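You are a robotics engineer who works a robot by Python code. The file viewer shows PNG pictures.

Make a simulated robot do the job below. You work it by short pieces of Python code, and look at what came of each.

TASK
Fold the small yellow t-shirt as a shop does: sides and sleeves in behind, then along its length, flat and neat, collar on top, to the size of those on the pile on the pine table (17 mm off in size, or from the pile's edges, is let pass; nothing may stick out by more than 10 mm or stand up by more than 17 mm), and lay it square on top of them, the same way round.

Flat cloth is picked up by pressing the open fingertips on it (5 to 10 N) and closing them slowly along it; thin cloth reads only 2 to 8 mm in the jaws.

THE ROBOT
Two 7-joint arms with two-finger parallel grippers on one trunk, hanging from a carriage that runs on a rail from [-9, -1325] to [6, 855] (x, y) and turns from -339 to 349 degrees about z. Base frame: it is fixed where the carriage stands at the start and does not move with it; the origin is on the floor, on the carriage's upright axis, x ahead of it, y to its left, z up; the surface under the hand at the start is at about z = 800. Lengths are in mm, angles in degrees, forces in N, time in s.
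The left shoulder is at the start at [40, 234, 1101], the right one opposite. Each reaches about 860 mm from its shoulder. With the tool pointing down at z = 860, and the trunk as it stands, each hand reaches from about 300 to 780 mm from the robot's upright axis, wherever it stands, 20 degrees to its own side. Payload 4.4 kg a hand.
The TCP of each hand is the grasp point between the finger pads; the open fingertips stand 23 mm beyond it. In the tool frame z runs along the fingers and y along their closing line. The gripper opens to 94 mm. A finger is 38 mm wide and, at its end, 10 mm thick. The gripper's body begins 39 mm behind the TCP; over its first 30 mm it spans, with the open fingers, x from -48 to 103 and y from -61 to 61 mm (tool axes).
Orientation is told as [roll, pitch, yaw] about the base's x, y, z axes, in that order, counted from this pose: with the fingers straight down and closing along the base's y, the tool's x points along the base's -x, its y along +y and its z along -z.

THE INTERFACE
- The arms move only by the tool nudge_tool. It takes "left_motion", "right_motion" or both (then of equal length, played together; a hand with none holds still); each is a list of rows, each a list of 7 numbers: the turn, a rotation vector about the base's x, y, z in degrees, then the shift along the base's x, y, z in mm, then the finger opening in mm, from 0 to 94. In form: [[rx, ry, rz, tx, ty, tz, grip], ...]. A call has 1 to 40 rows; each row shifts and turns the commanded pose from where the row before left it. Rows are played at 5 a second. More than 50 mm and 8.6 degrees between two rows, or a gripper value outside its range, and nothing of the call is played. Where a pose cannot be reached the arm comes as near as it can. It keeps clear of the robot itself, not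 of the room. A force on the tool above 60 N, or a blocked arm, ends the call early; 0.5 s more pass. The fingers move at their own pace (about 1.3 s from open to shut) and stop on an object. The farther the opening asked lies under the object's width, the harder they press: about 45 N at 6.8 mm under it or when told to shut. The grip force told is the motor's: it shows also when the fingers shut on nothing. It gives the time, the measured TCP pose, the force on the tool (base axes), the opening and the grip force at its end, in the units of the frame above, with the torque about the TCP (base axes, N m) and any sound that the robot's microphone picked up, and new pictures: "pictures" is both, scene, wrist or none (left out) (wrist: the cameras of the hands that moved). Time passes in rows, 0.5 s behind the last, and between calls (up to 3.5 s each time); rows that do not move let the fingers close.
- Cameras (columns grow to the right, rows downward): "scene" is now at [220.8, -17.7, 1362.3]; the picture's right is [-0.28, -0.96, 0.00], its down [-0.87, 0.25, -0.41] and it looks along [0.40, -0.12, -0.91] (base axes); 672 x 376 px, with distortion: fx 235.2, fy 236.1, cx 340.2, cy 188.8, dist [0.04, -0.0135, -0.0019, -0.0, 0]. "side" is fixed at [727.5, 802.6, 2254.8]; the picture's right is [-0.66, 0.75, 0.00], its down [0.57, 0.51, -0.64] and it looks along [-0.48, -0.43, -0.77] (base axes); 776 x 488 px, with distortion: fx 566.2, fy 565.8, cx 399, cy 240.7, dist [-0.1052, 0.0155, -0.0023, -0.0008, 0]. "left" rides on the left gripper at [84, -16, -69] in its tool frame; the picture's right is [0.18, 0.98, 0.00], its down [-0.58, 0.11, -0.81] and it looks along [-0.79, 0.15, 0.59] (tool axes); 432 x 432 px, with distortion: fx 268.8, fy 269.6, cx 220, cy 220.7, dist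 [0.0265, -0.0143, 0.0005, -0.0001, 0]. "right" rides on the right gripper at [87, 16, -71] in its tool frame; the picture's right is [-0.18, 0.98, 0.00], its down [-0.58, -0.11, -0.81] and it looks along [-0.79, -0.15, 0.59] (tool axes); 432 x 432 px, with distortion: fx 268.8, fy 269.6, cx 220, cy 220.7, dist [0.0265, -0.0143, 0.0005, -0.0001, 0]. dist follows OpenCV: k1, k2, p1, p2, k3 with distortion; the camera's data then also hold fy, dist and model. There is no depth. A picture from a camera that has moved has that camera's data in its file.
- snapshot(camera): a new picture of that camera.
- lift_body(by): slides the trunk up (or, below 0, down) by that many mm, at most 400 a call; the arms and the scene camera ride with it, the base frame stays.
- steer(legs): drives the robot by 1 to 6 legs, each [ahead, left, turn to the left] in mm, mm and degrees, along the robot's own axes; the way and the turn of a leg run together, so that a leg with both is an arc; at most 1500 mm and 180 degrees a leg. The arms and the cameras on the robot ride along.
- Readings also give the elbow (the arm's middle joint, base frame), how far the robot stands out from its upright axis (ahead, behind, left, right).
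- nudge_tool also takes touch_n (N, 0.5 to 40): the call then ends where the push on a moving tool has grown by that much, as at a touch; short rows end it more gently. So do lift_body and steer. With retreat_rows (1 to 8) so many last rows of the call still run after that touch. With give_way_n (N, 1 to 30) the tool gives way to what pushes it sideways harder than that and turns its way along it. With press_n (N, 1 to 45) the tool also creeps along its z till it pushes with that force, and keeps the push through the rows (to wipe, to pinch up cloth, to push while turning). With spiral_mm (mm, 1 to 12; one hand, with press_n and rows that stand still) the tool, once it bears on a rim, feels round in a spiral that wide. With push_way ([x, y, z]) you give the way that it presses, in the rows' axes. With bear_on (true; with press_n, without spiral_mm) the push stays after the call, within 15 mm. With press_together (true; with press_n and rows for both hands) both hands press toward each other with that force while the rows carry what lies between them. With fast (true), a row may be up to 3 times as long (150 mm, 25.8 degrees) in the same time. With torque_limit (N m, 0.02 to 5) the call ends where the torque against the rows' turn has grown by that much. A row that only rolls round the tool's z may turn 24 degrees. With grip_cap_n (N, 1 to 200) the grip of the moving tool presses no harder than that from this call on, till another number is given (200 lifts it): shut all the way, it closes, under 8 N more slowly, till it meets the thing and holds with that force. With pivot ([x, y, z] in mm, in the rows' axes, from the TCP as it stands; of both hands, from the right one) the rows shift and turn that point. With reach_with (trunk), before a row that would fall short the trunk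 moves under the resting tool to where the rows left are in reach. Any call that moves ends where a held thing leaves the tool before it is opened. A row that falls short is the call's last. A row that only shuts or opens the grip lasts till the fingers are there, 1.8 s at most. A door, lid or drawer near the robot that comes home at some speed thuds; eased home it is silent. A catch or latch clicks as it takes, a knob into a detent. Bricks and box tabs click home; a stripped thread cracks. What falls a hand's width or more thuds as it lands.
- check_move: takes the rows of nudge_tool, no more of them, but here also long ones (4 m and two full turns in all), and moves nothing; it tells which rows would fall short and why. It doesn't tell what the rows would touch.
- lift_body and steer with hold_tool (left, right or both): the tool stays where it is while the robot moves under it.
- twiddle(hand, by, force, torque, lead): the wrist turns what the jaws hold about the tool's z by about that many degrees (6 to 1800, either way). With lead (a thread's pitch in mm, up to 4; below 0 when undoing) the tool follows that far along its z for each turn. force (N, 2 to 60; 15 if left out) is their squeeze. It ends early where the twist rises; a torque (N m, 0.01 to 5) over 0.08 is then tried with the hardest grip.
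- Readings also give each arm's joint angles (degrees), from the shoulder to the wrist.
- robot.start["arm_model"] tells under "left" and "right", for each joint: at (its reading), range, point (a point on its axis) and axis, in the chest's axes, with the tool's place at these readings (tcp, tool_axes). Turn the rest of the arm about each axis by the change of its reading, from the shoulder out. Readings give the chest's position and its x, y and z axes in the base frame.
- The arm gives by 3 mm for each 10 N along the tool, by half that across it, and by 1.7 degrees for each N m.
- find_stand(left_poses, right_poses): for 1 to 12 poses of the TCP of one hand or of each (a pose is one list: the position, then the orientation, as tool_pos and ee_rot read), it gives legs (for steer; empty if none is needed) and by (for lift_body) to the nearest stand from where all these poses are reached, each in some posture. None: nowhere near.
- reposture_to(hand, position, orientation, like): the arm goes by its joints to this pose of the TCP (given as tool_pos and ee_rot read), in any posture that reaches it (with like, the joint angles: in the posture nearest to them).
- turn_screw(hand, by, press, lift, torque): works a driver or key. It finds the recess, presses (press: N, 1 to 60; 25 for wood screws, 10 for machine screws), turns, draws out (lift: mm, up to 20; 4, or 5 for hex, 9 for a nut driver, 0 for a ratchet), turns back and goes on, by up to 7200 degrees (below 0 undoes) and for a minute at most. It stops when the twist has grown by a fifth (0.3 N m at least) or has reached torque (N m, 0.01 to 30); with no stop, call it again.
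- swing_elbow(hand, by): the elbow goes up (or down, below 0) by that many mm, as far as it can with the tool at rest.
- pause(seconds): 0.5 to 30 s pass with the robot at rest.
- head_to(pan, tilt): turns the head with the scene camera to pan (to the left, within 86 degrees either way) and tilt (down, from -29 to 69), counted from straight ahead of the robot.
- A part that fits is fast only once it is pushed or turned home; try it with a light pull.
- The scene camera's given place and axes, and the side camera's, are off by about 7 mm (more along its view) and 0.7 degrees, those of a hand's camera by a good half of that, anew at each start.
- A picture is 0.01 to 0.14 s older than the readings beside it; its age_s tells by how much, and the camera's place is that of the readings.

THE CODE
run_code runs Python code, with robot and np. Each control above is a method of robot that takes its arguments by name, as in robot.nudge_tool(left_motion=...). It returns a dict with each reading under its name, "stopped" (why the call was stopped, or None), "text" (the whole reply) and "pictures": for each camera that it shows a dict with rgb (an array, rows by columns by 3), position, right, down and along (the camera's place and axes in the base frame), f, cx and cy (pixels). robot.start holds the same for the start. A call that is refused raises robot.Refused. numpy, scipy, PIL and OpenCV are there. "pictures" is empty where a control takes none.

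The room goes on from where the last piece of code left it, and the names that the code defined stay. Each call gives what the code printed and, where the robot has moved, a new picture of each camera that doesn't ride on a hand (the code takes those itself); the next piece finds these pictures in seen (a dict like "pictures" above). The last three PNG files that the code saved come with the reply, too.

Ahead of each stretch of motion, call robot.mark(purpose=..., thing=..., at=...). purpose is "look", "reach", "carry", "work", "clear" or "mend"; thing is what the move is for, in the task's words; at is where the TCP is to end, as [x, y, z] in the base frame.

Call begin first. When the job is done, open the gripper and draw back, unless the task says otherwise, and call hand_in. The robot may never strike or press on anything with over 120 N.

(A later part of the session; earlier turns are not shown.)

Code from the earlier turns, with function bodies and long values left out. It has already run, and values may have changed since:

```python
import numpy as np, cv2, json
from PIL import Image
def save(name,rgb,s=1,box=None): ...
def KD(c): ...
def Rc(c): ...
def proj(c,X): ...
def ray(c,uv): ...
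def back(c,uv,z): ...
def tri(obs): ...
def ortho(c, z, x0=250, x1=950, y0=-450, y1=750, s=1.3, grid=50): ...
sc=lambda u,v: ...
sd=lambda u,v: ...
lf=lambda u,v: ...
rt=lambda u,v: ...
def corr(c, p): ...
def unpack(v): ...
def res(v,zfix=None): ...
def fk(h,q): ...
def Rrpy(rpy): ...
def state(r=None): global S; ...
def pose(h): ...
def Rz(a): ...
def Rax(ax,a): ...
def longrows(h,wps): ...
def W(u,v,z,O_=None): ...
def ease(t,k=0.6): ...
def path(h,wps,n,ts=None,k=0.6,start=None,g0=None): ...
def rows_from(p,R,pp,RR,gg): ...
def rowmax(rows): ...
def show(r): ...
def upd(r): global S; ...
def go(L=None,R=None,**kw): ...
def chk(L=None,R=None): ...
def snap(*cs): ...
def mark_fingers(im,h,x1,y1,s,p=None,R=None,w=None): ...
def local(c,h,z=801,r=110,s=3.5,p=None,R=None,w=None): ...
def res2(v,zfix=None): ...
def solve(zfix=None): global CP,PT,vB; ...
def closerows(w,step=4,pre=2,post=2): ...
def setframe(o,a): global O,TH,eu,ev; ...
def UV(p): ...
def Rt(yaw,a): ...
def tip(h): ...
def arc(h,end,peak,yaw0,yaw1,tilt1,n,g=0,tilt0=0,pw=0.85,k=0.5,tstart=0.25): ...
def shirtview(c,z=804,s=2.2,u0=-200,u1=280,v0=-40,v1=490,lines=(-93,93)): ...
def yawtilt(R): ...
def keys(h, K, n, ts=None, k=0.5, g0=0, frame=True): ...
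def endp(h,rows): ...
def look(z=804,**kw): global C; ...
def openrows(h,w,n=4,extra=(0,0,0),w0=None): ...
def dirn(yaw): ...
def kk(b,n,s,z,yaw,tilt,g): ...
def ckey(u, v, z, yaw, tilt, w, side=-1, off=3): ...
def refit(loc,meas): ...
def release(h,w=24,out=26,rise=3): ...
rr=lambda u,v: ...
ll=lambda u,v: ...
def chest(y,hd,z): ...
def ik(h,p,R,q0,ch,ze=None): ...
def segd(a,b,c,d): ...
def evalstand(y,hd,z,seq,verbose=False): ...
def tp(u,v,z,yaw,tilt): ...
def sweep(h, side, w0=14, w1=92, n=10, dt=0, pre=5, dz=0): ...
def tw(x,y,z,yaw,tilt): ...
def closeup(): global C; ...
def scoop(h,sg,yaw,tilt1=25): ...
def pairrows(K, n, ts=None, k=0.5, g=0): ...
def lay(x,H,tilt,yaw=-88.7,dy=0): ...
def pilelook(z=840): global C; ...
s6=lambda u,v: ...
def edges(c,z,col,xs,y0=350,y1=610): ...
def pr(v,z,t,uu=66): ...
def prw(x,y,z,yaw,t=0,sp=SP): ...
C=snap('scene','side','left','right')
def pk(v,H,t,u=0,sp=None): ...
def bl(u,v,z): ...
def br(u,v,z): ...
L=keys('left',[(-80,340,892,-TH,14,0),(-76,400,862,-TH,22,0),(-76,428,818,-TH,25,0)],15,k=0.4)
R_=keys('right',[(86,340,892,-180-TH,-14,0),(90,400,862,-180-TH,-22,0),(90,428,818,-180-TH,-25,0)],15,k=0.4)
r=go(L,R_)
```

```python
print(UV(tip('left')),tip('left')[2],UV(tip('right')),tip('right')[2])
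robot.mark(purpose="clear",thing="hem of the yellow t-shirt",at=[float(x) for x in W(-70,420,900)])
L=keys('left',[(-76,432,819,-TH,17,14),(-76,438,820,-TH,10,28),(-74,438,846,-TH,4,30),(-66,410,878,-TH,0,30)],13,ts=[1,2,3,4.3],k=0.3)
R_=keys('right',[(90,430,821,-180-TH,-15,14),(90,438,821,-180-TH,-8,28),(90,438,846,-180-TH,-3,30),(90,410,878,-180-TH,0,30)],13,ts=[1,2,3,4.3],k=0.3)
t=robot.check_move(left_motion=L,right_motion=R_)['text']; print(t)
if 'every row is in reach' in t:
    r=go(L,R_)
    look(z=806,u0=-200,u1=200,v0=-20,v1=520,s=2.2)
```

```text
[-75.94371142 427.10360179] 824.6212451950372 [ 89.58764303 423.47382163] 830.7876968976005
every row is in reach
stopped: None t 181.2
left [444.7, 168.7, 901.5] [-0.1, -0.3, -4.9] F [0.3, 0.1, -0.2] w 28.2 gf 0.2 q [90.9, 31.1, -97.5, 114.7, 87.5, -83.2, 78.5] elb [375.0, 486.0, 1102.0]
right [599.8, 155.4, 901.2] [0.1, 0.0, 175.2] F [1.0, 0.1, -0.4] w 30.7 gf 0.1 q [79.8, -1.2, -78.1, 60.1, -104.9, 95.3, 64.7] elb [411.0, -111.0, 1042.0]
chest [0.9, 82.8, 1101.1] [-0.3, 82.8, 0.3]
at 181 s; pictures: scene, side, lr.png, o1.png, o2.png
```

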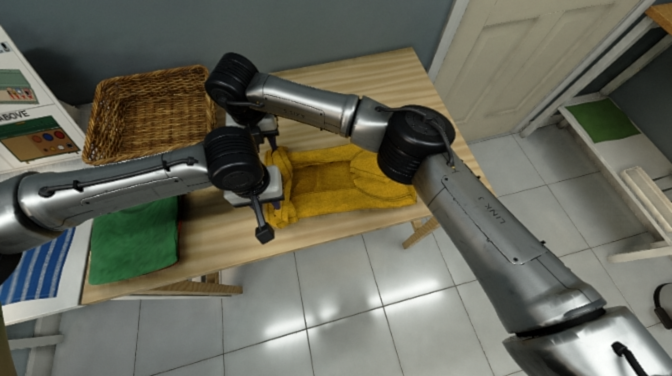

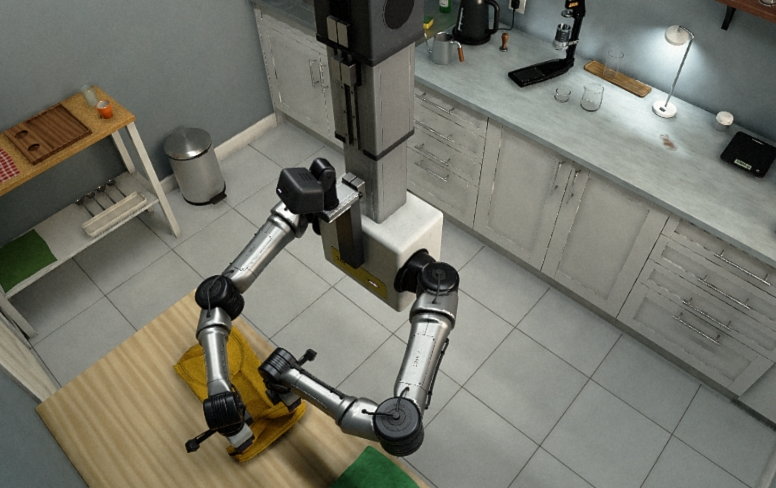

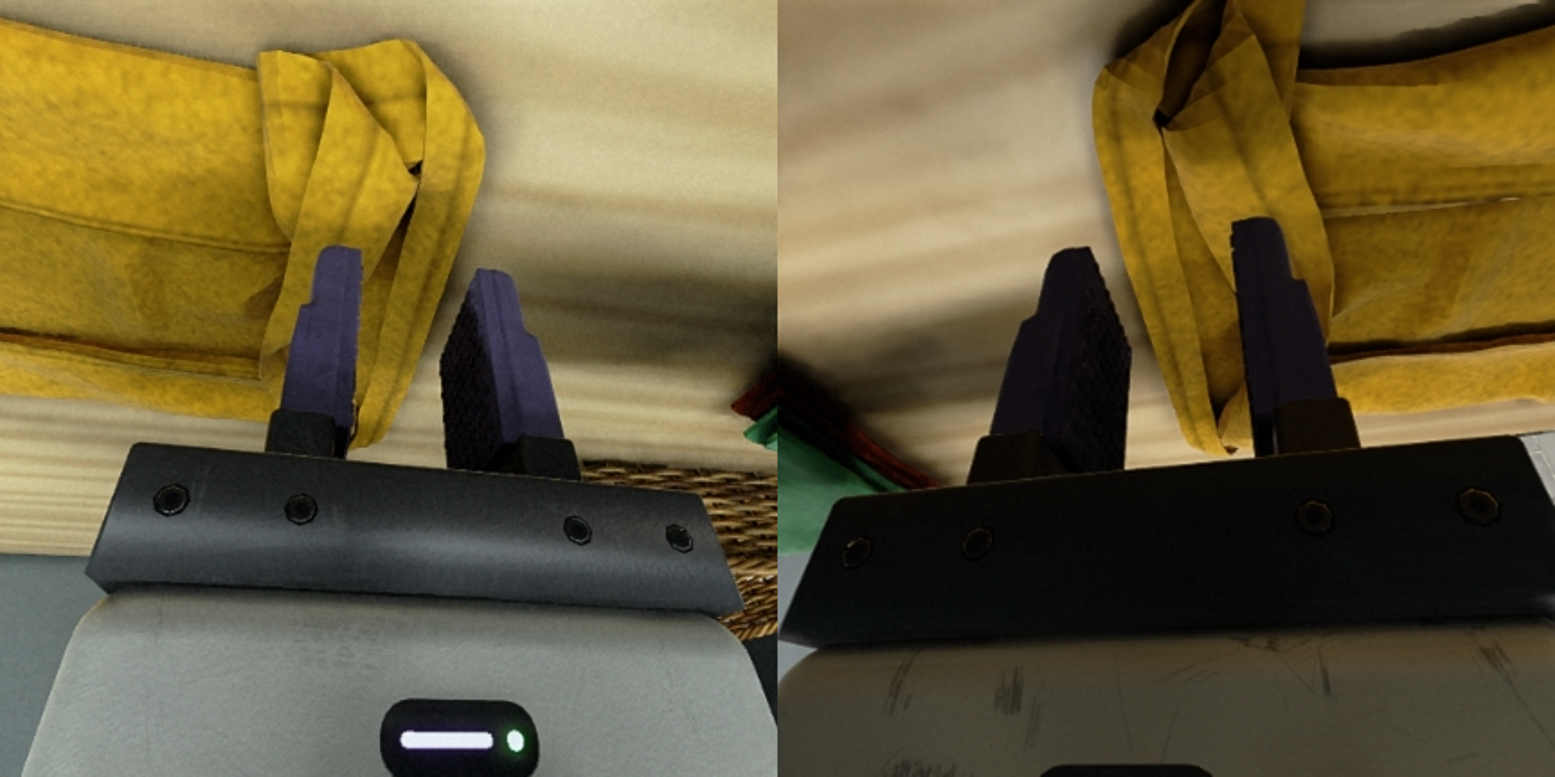

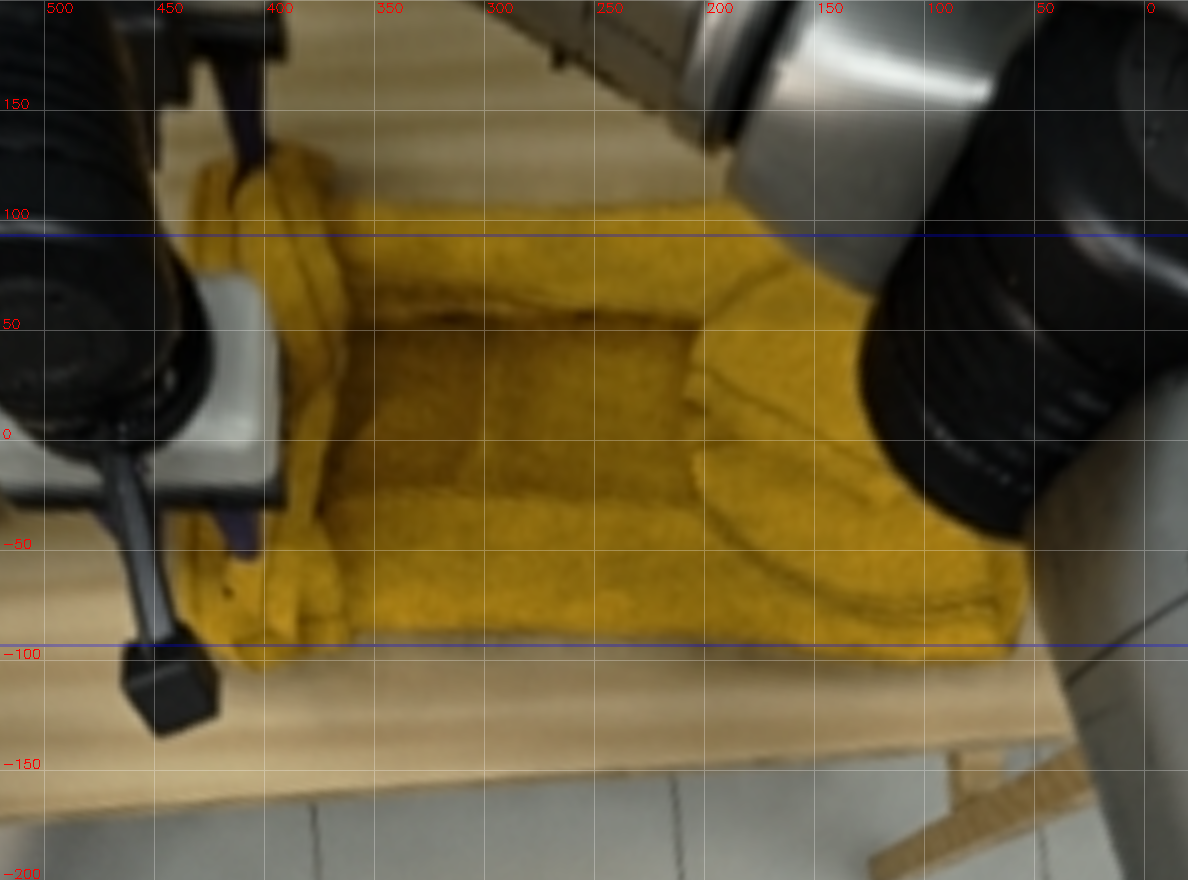

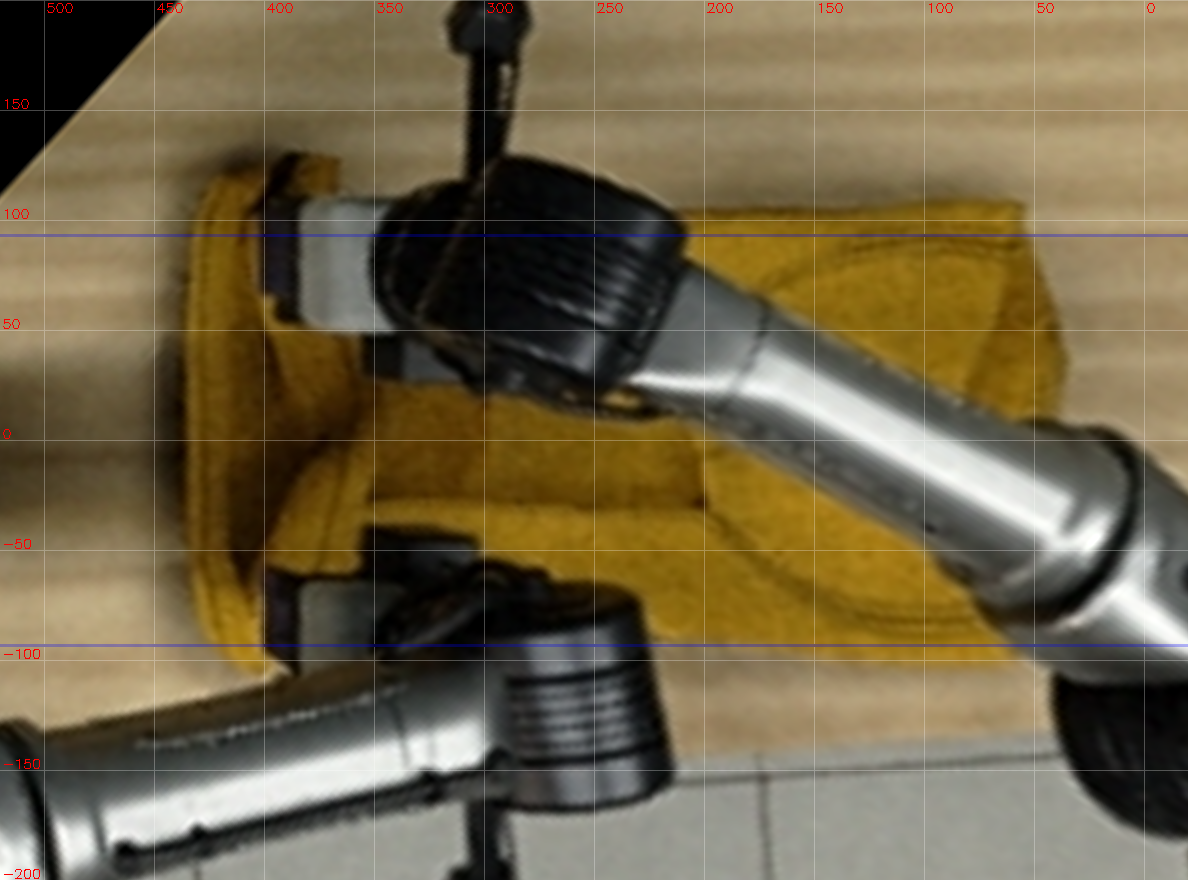

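```python
ims=[shirtview(C[c],812,s=3.6,u0=-130,u1=150,v0=300,v1=470) for c in('left','right','scene')]
Image.fromarray(np.hstack(ims)).save('o1.png')
for z in (808,815):
    print(z,'near flap edge',bl(259,54,z),bl(268,180,z),bl(285,238,z),'back ply',bl(330,62,z),bl(265,345,z),'front ply',bl(425,100,z),'fold',bl(484,150,z))
    print('far',br(1298,80,z),br(1295,150,z),br(1332,270,z),'seam',br(1320,212,z),'fold',br(1092,110,z),'front edge',br(1162,130,z))
```

```text
808 near flap edge [-94.5 359.7] [-54.6 361. ] [-30.5 367. ] back ply [-96.4 380.7] [ 37.4 356.6] front ply [-91.4 411.3] fold [-79.7 435.1]
far [103.3 368.6] [ 82.3 369.1] [ 28.5 353.2] seam [ 57.1 359.6] fold [106.8 431.8] front edge [ 96.9 411.5]
815 near flap edge [-97.2 360.9] [-58.9 362.2] [-35.9 368. ] back ply [-99.  381.1] [ 29.2 358. ] front ply [-94.3 410.5] fold [-83.  433.2]
far [106.2 369.6] [ 86.1 370.2] [ 34.7 354.9] seam [ 62.  361.1] fold [109.6 430.2] front edge [100.1 410.7]
at 181 s; pictures: o1.png
```

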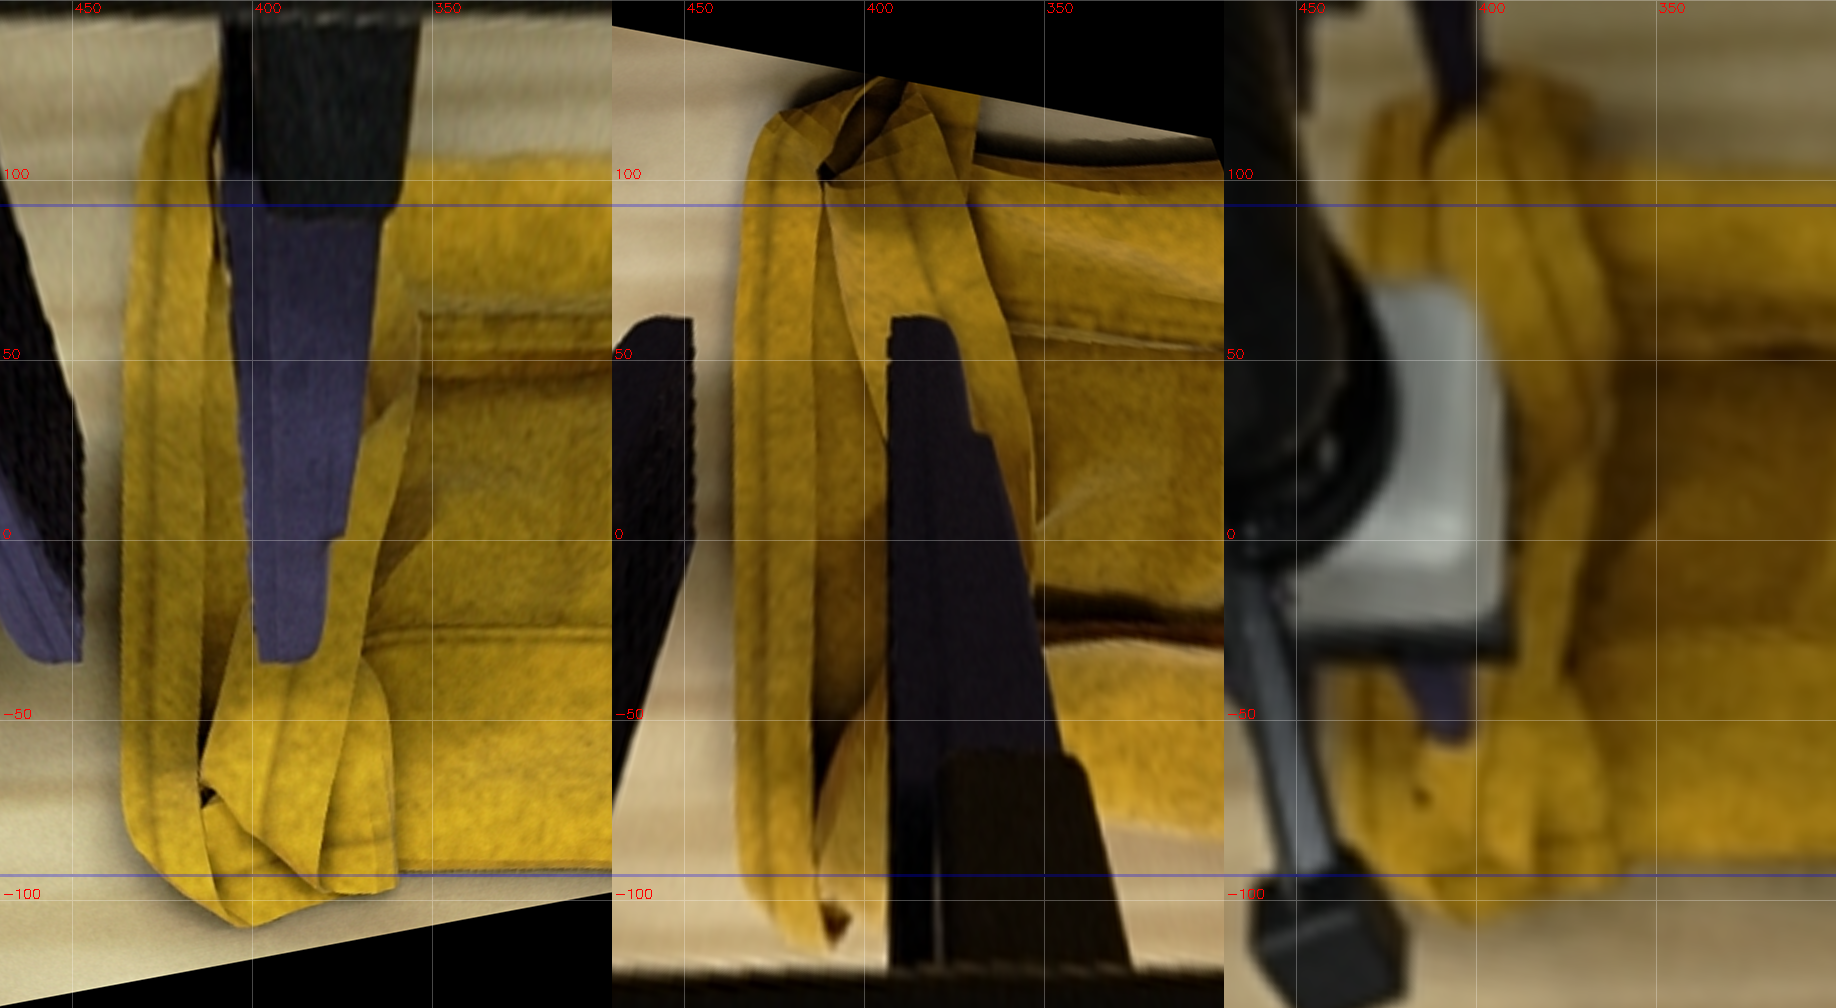

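```python
robot.mark(purpose="mend",thing="hem of the yellow t-shirt: sweep it flat",at=[float(x) for x in W(-58,376,830)])
kl=ckey(-58,327,812,-TH,-4,14,side=-1); kr=ckey(80,327,812,-180-TH,4,14,side=1)
L=keys('left',[(kl[0],kl[1]+8,848,-TH,-3,14),kl],9,ts=[1.4,2.2],g0=30); R_=keys('right',[(kr[0],kr[1]+8,848,-180-TH,3,14),kr],9,ts=[1.4,2.2],g0=30)
if chk(L,R_):
    r=go(L,R_)
    r=go(sweep('left',-1),sweep('right',1),press_n=4)
    look(z=806,u0=-200,u1=200,v0=-20,v1=520,s=2.2)
    print(UV(tip('left')),tip('left')[2],UV(tip('right')),tip('right')[2])
```

```text
L (np.float64(0.6), np.float64(16.0))
R (np.float64(0.6), np.float64(16.1))
every row is in reach
stopped: None t 183.4
left [446.7, 93.8, 835.5] [4.1, 0.0, -4.8] F [1.8, -0.5, 1.6] w 13.0 gf 0.0 q [85.7, 16.9, -102.1, 104.2, 82.1, -82.3, 83.5] elb [405.0, 399.0, 1068.0]
right [583.5, 81.9, 835.3] [-4.3, 0.0, 174.8] F [0.6, 0.9, 1.7] w 13.0 gf 0.2 q [72.1, 12.5, -78.6, 75.2, -107.0, 88.5, 66.2] elb [399.0, -200.0, 993.0]
chest [0.8, 82.7, 1101.9] [-0.3, 82.8, 0.3]
stopped: None t 187.5
left [449.8, 133.3, 831.9] [3.8, 0.1, -4.9] F [2.9, -1.9, 1.6] w 92.1 gf 0.4 q [85.4, 22.9, -102.4, 107.5, 81.0, -81.5, 80.8] elb [394.0, 437.0, 1067.0]
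right [588.6, 121.2, 831.6] [-3.7, 0.0, 174.8] F [-0.1, -2.0, 3.6] w 91.8 gf 0.1 q [72.6, 6.2, -79.4, 68.4, -107.7, 88.0, 65.9] elb [402.0, -159.0, 995.0]
chest [1.1, 82.6, 1101.9] [-0.3, 82.8, 0.3]
[-58.11783851 376.18835705] 808.9506011832605 [ 81.25646568 376.19162486] 808.6479407797399
at 188 s; pictures: scene, side, lr.png, o1.png, o2.png
```

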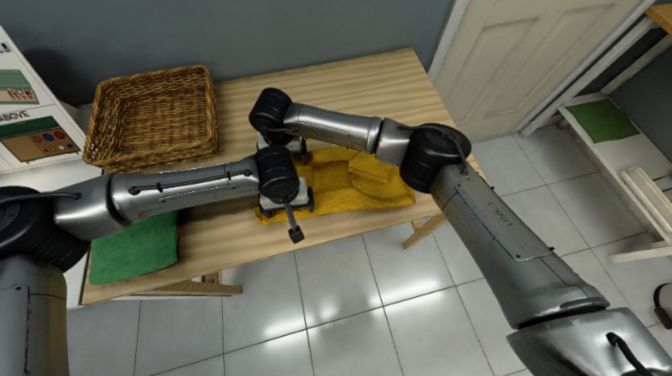

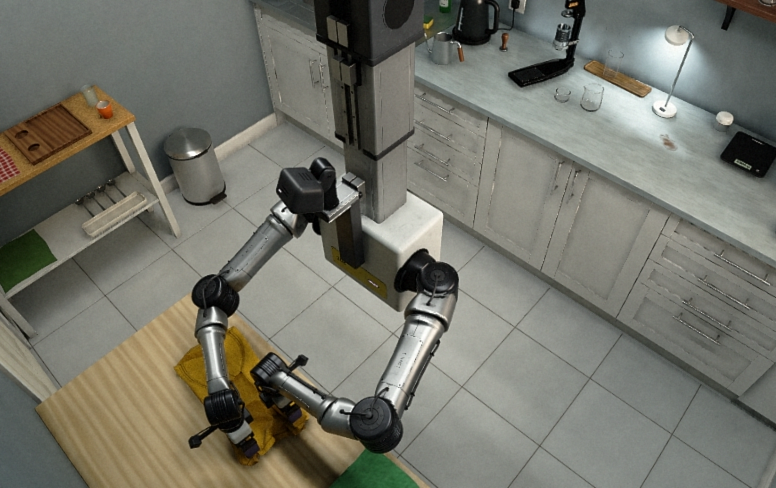

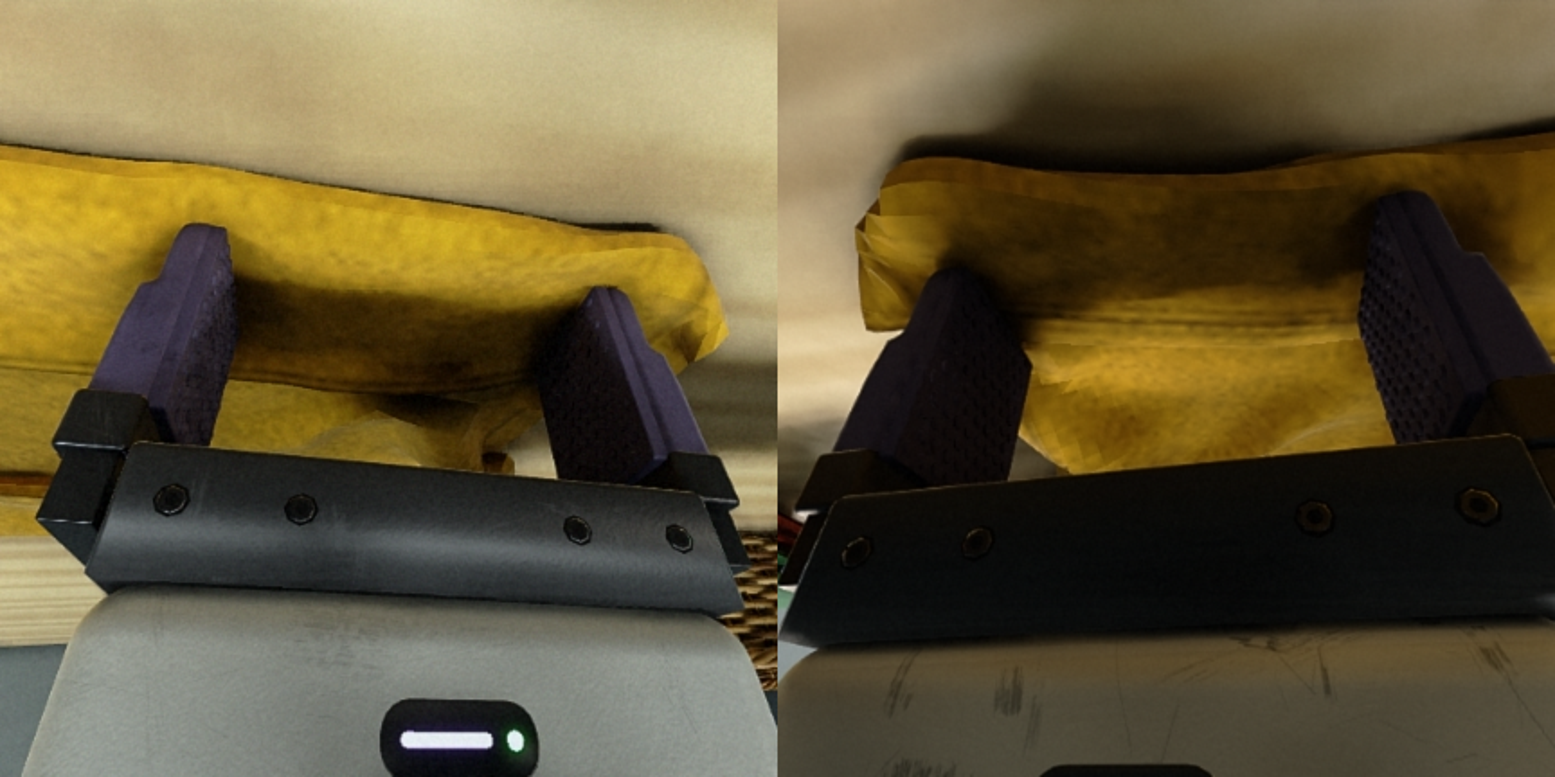

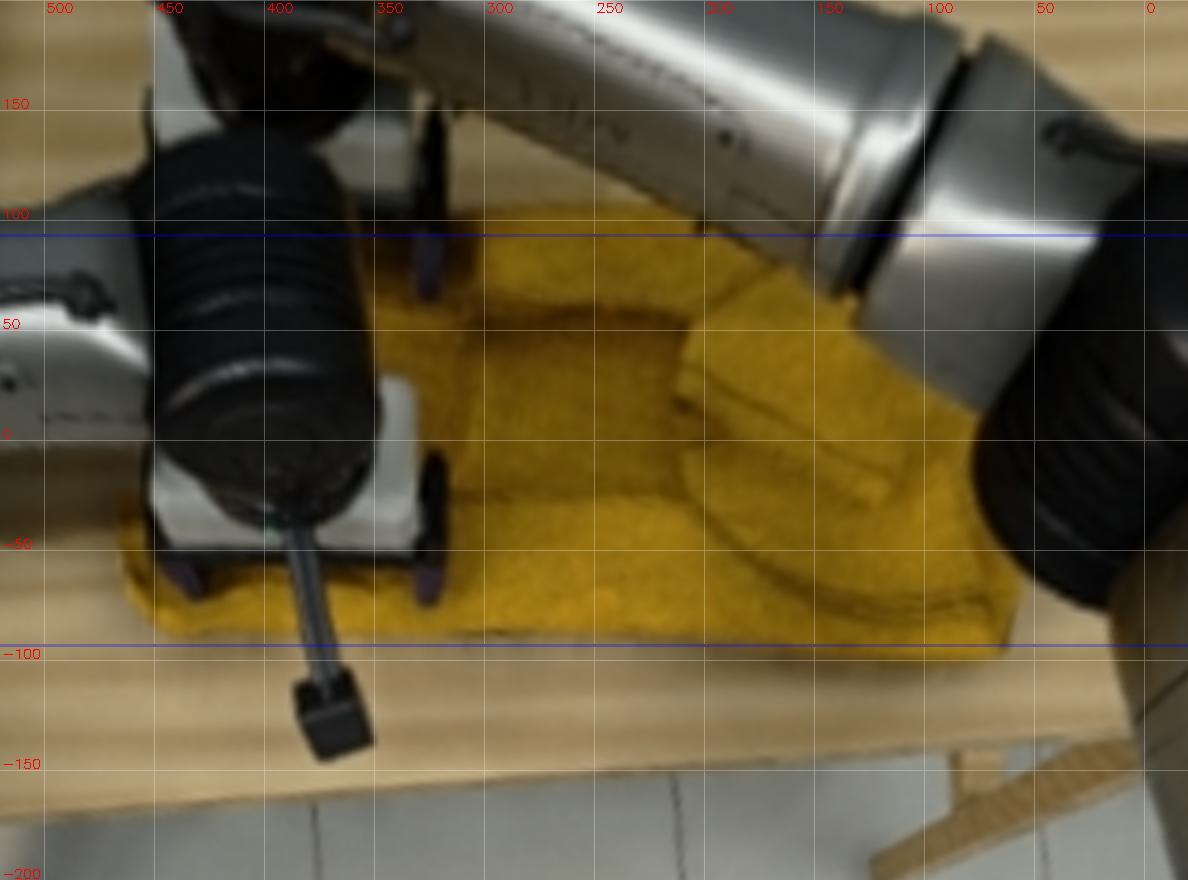

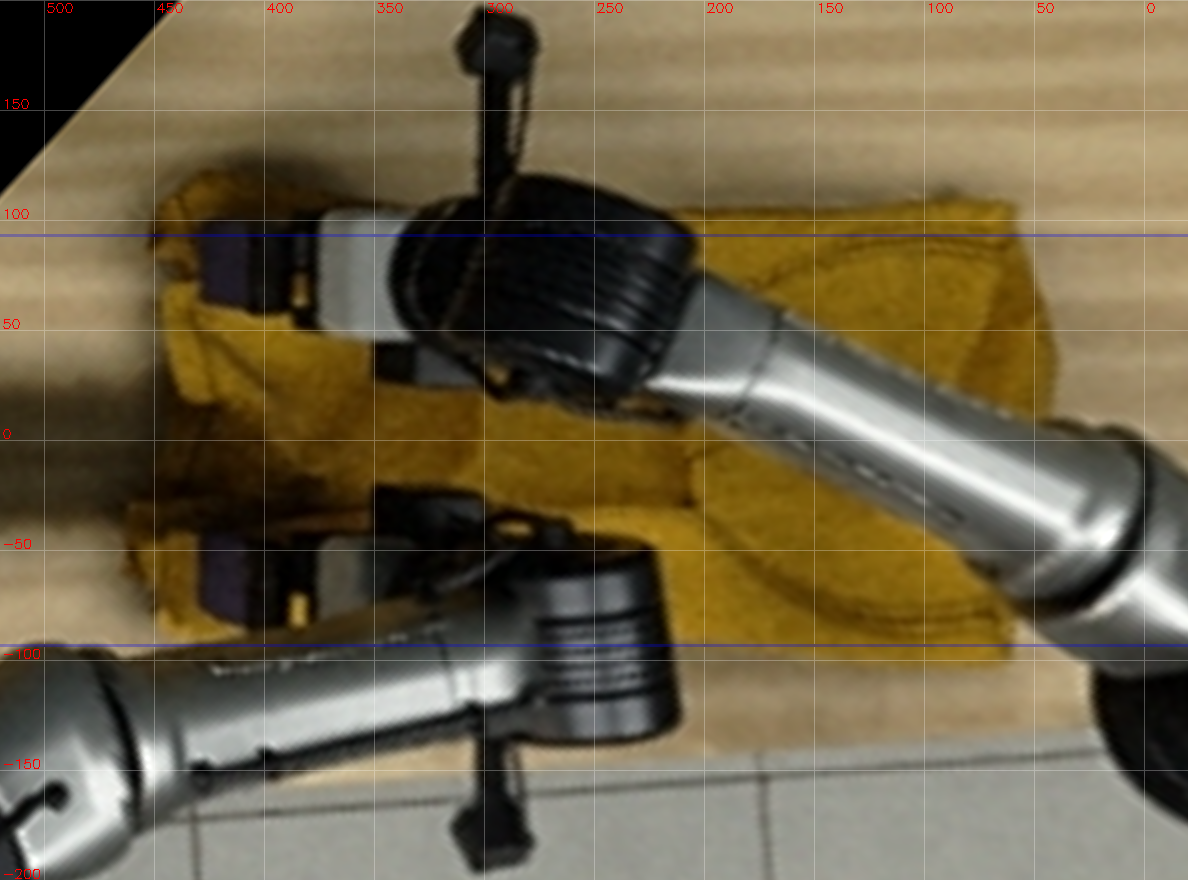

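```python
robot.mark(purpose="mend",thing="hem of the yellow t-shirt: sweep it flat",at=[float(x) for x in W(-58,412,865)])
L=keys('left',[(-58,378,836,-TH,-4,88),(-58,398,852,-TH,-4,50),(-58,410,848,-TH,-4,14)],10,ts=[1,1.8,2.6],g0=92)
R_=keys('right',[(80,378,836,-180-TH,4,88),(80,398,852,-180-TH,4,50),(80,410,848,-180-TH,4,14)],10,ts=[1,1.8,2.6],g0=92)
if chk(L,R_):
    r=go(L,R_)
    look(z=806,u0=-200,u1=200,v0=-20,v1=520,s=2.2)
```

```text
L (np.float64(0.1), np.float64(12.6))
R (np.float64(0.1), np.float64(12.6))
every row is in reach
stopped: None t 190.1
left [452.5, 166.9, 870.3] [4.3, -0.1, -5.3] F [1.7, -0.6, 0.1] w 14.3 gf 0.1 q [88.7, 28.2, -100.1, 111.4, 84.0, -84.6, 78.2] elb [383.0, 469.0, 1089.0]
right [589.5, 155.2, 870.1] [-4.5, -0.1, 175.1] F [1.0, -0.6, 0.7] w 14.3 gf 0.0 q [75.9, 1.6, -78.0, 65.0, -105.7, 90.2, 66.5] elb [408.0, -129.0, 1017.0]
chest [0.7, 82.8, 1101.9] [-0.3, 82.8, 0.3]
at 190 s; pictures: scene, side, lr.png, o1.png, o2.png
```

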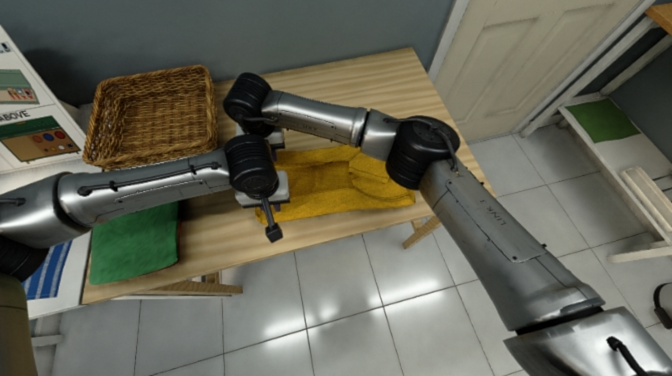

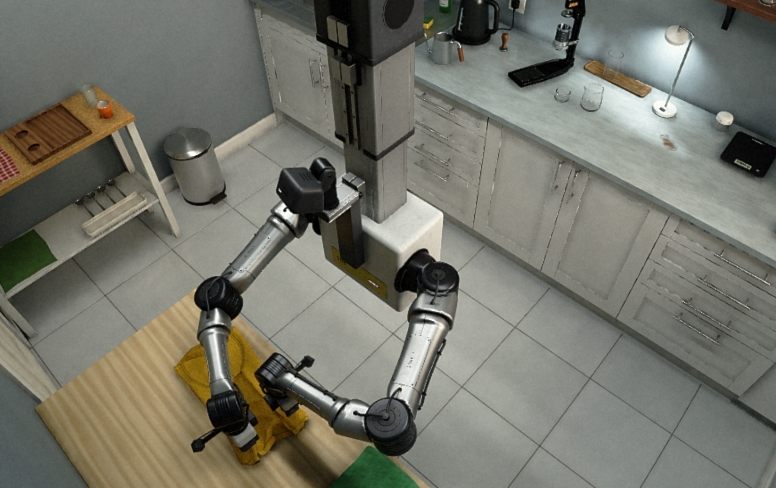

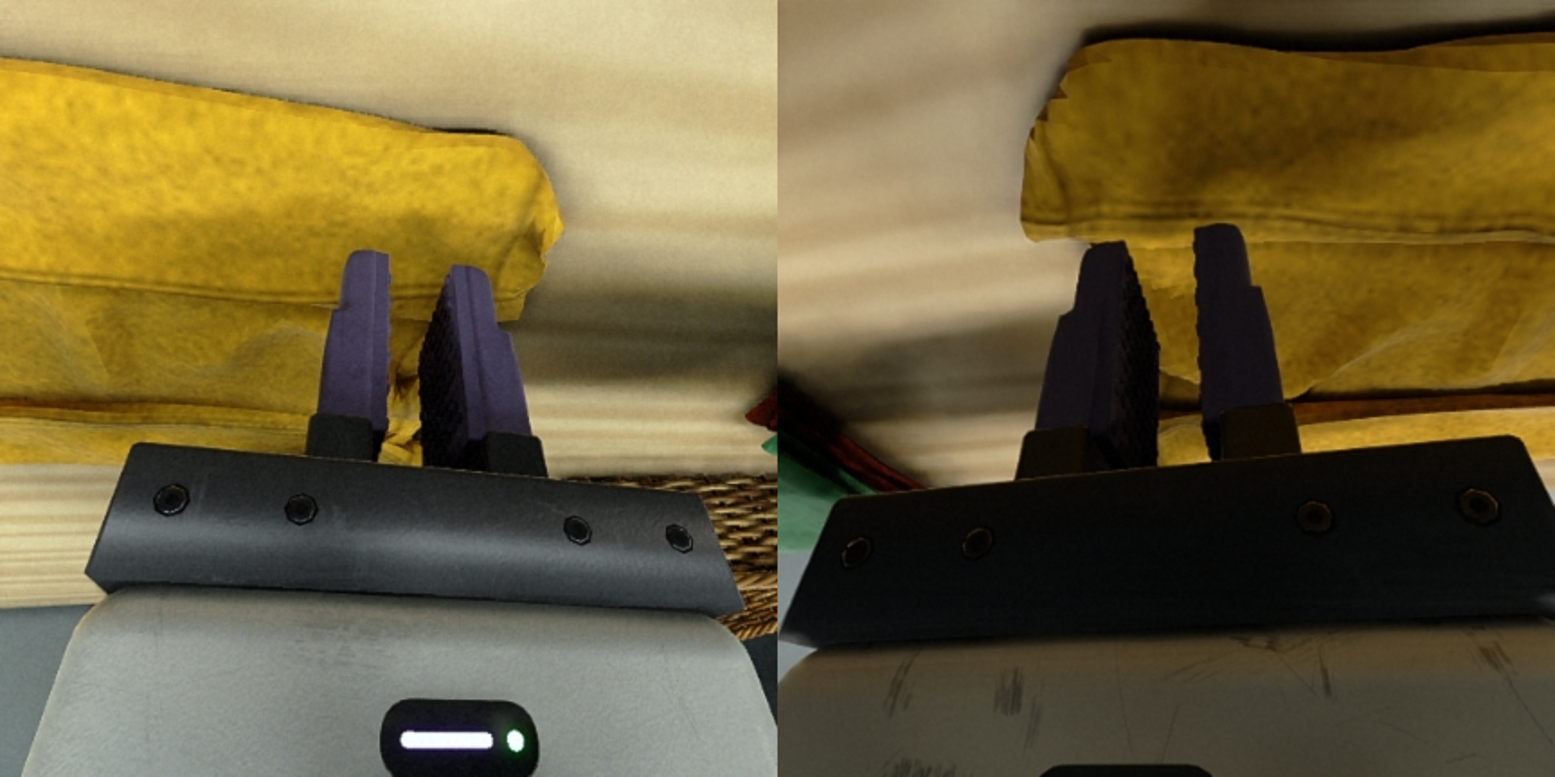

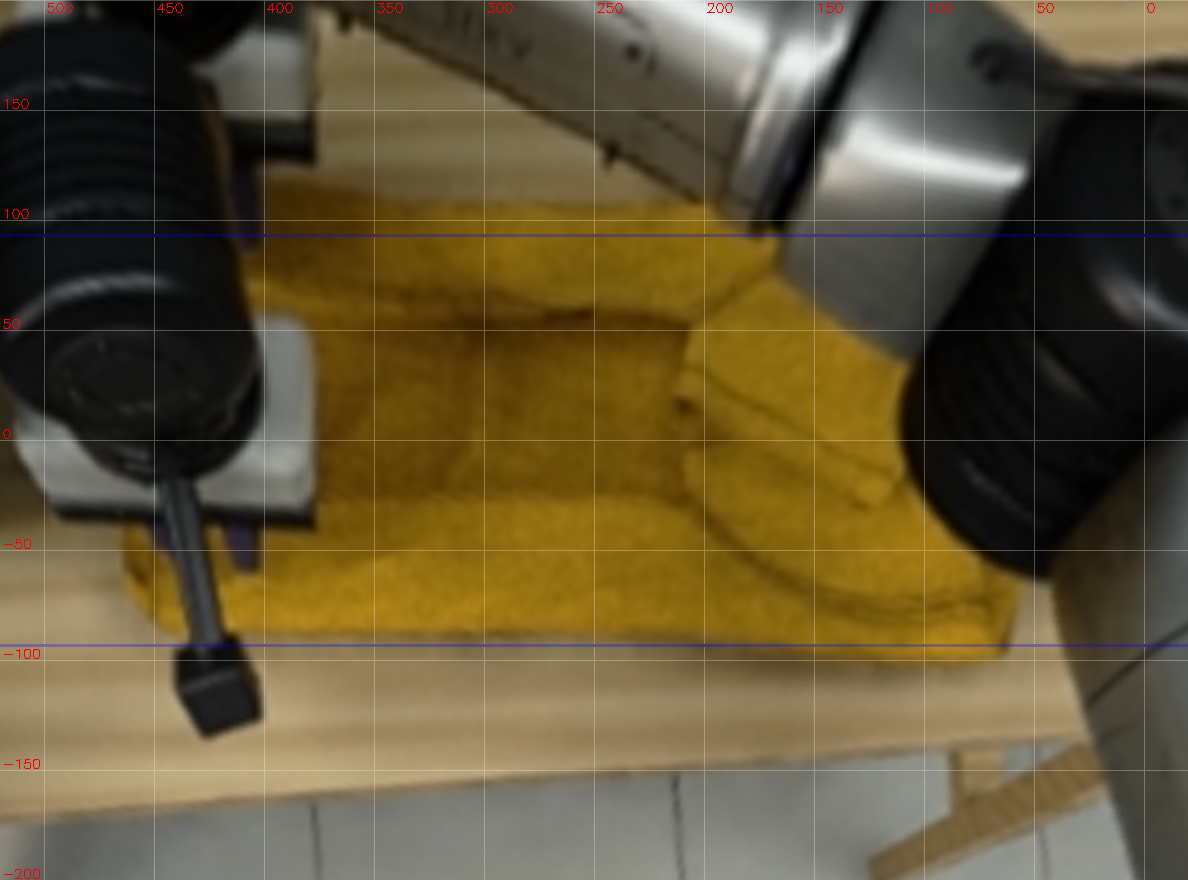

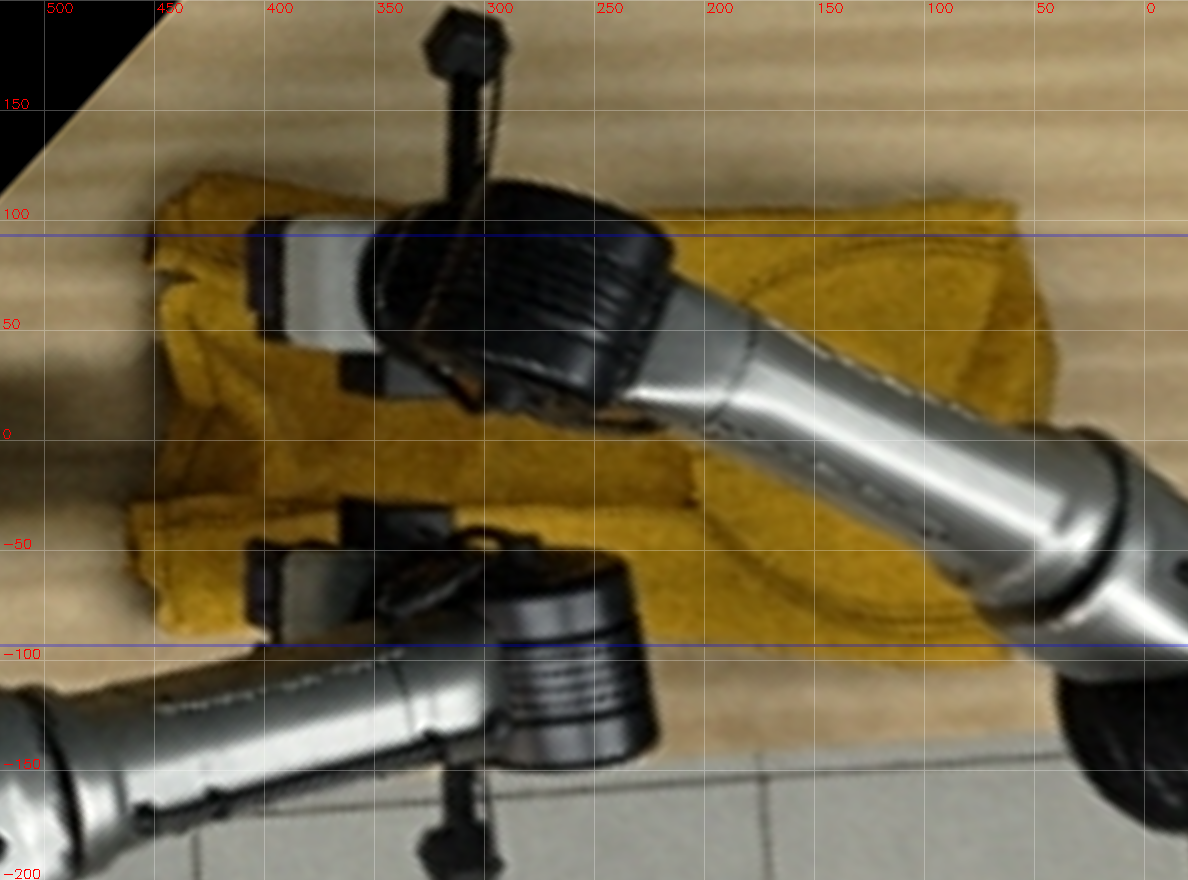

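```python
ims=[snap('side')['side'] for i in range(6)]
avg=np.mean([c['rgb'].astype(float) for c in ims],0); c=dict(ims[0]); c['rgb']=np.clip((avg/255)**0.7*255,0,255).astype(np.uint8)
save('o1.png',c['rgb'],12,(225,385,325,475))
def br_(im,g=0.6): return (np.clip((im/255.)**g,0,1)*255).astype(np.uint8)
save('o2.png',np.hstack([br_(C['left']['rgb'][50:270,190:350],0.85),br_(C['right']['rgb'][10:230,110:270],0.55)]),5)
```

```text
at 190 s; pictures: o1.png, o2.png
```

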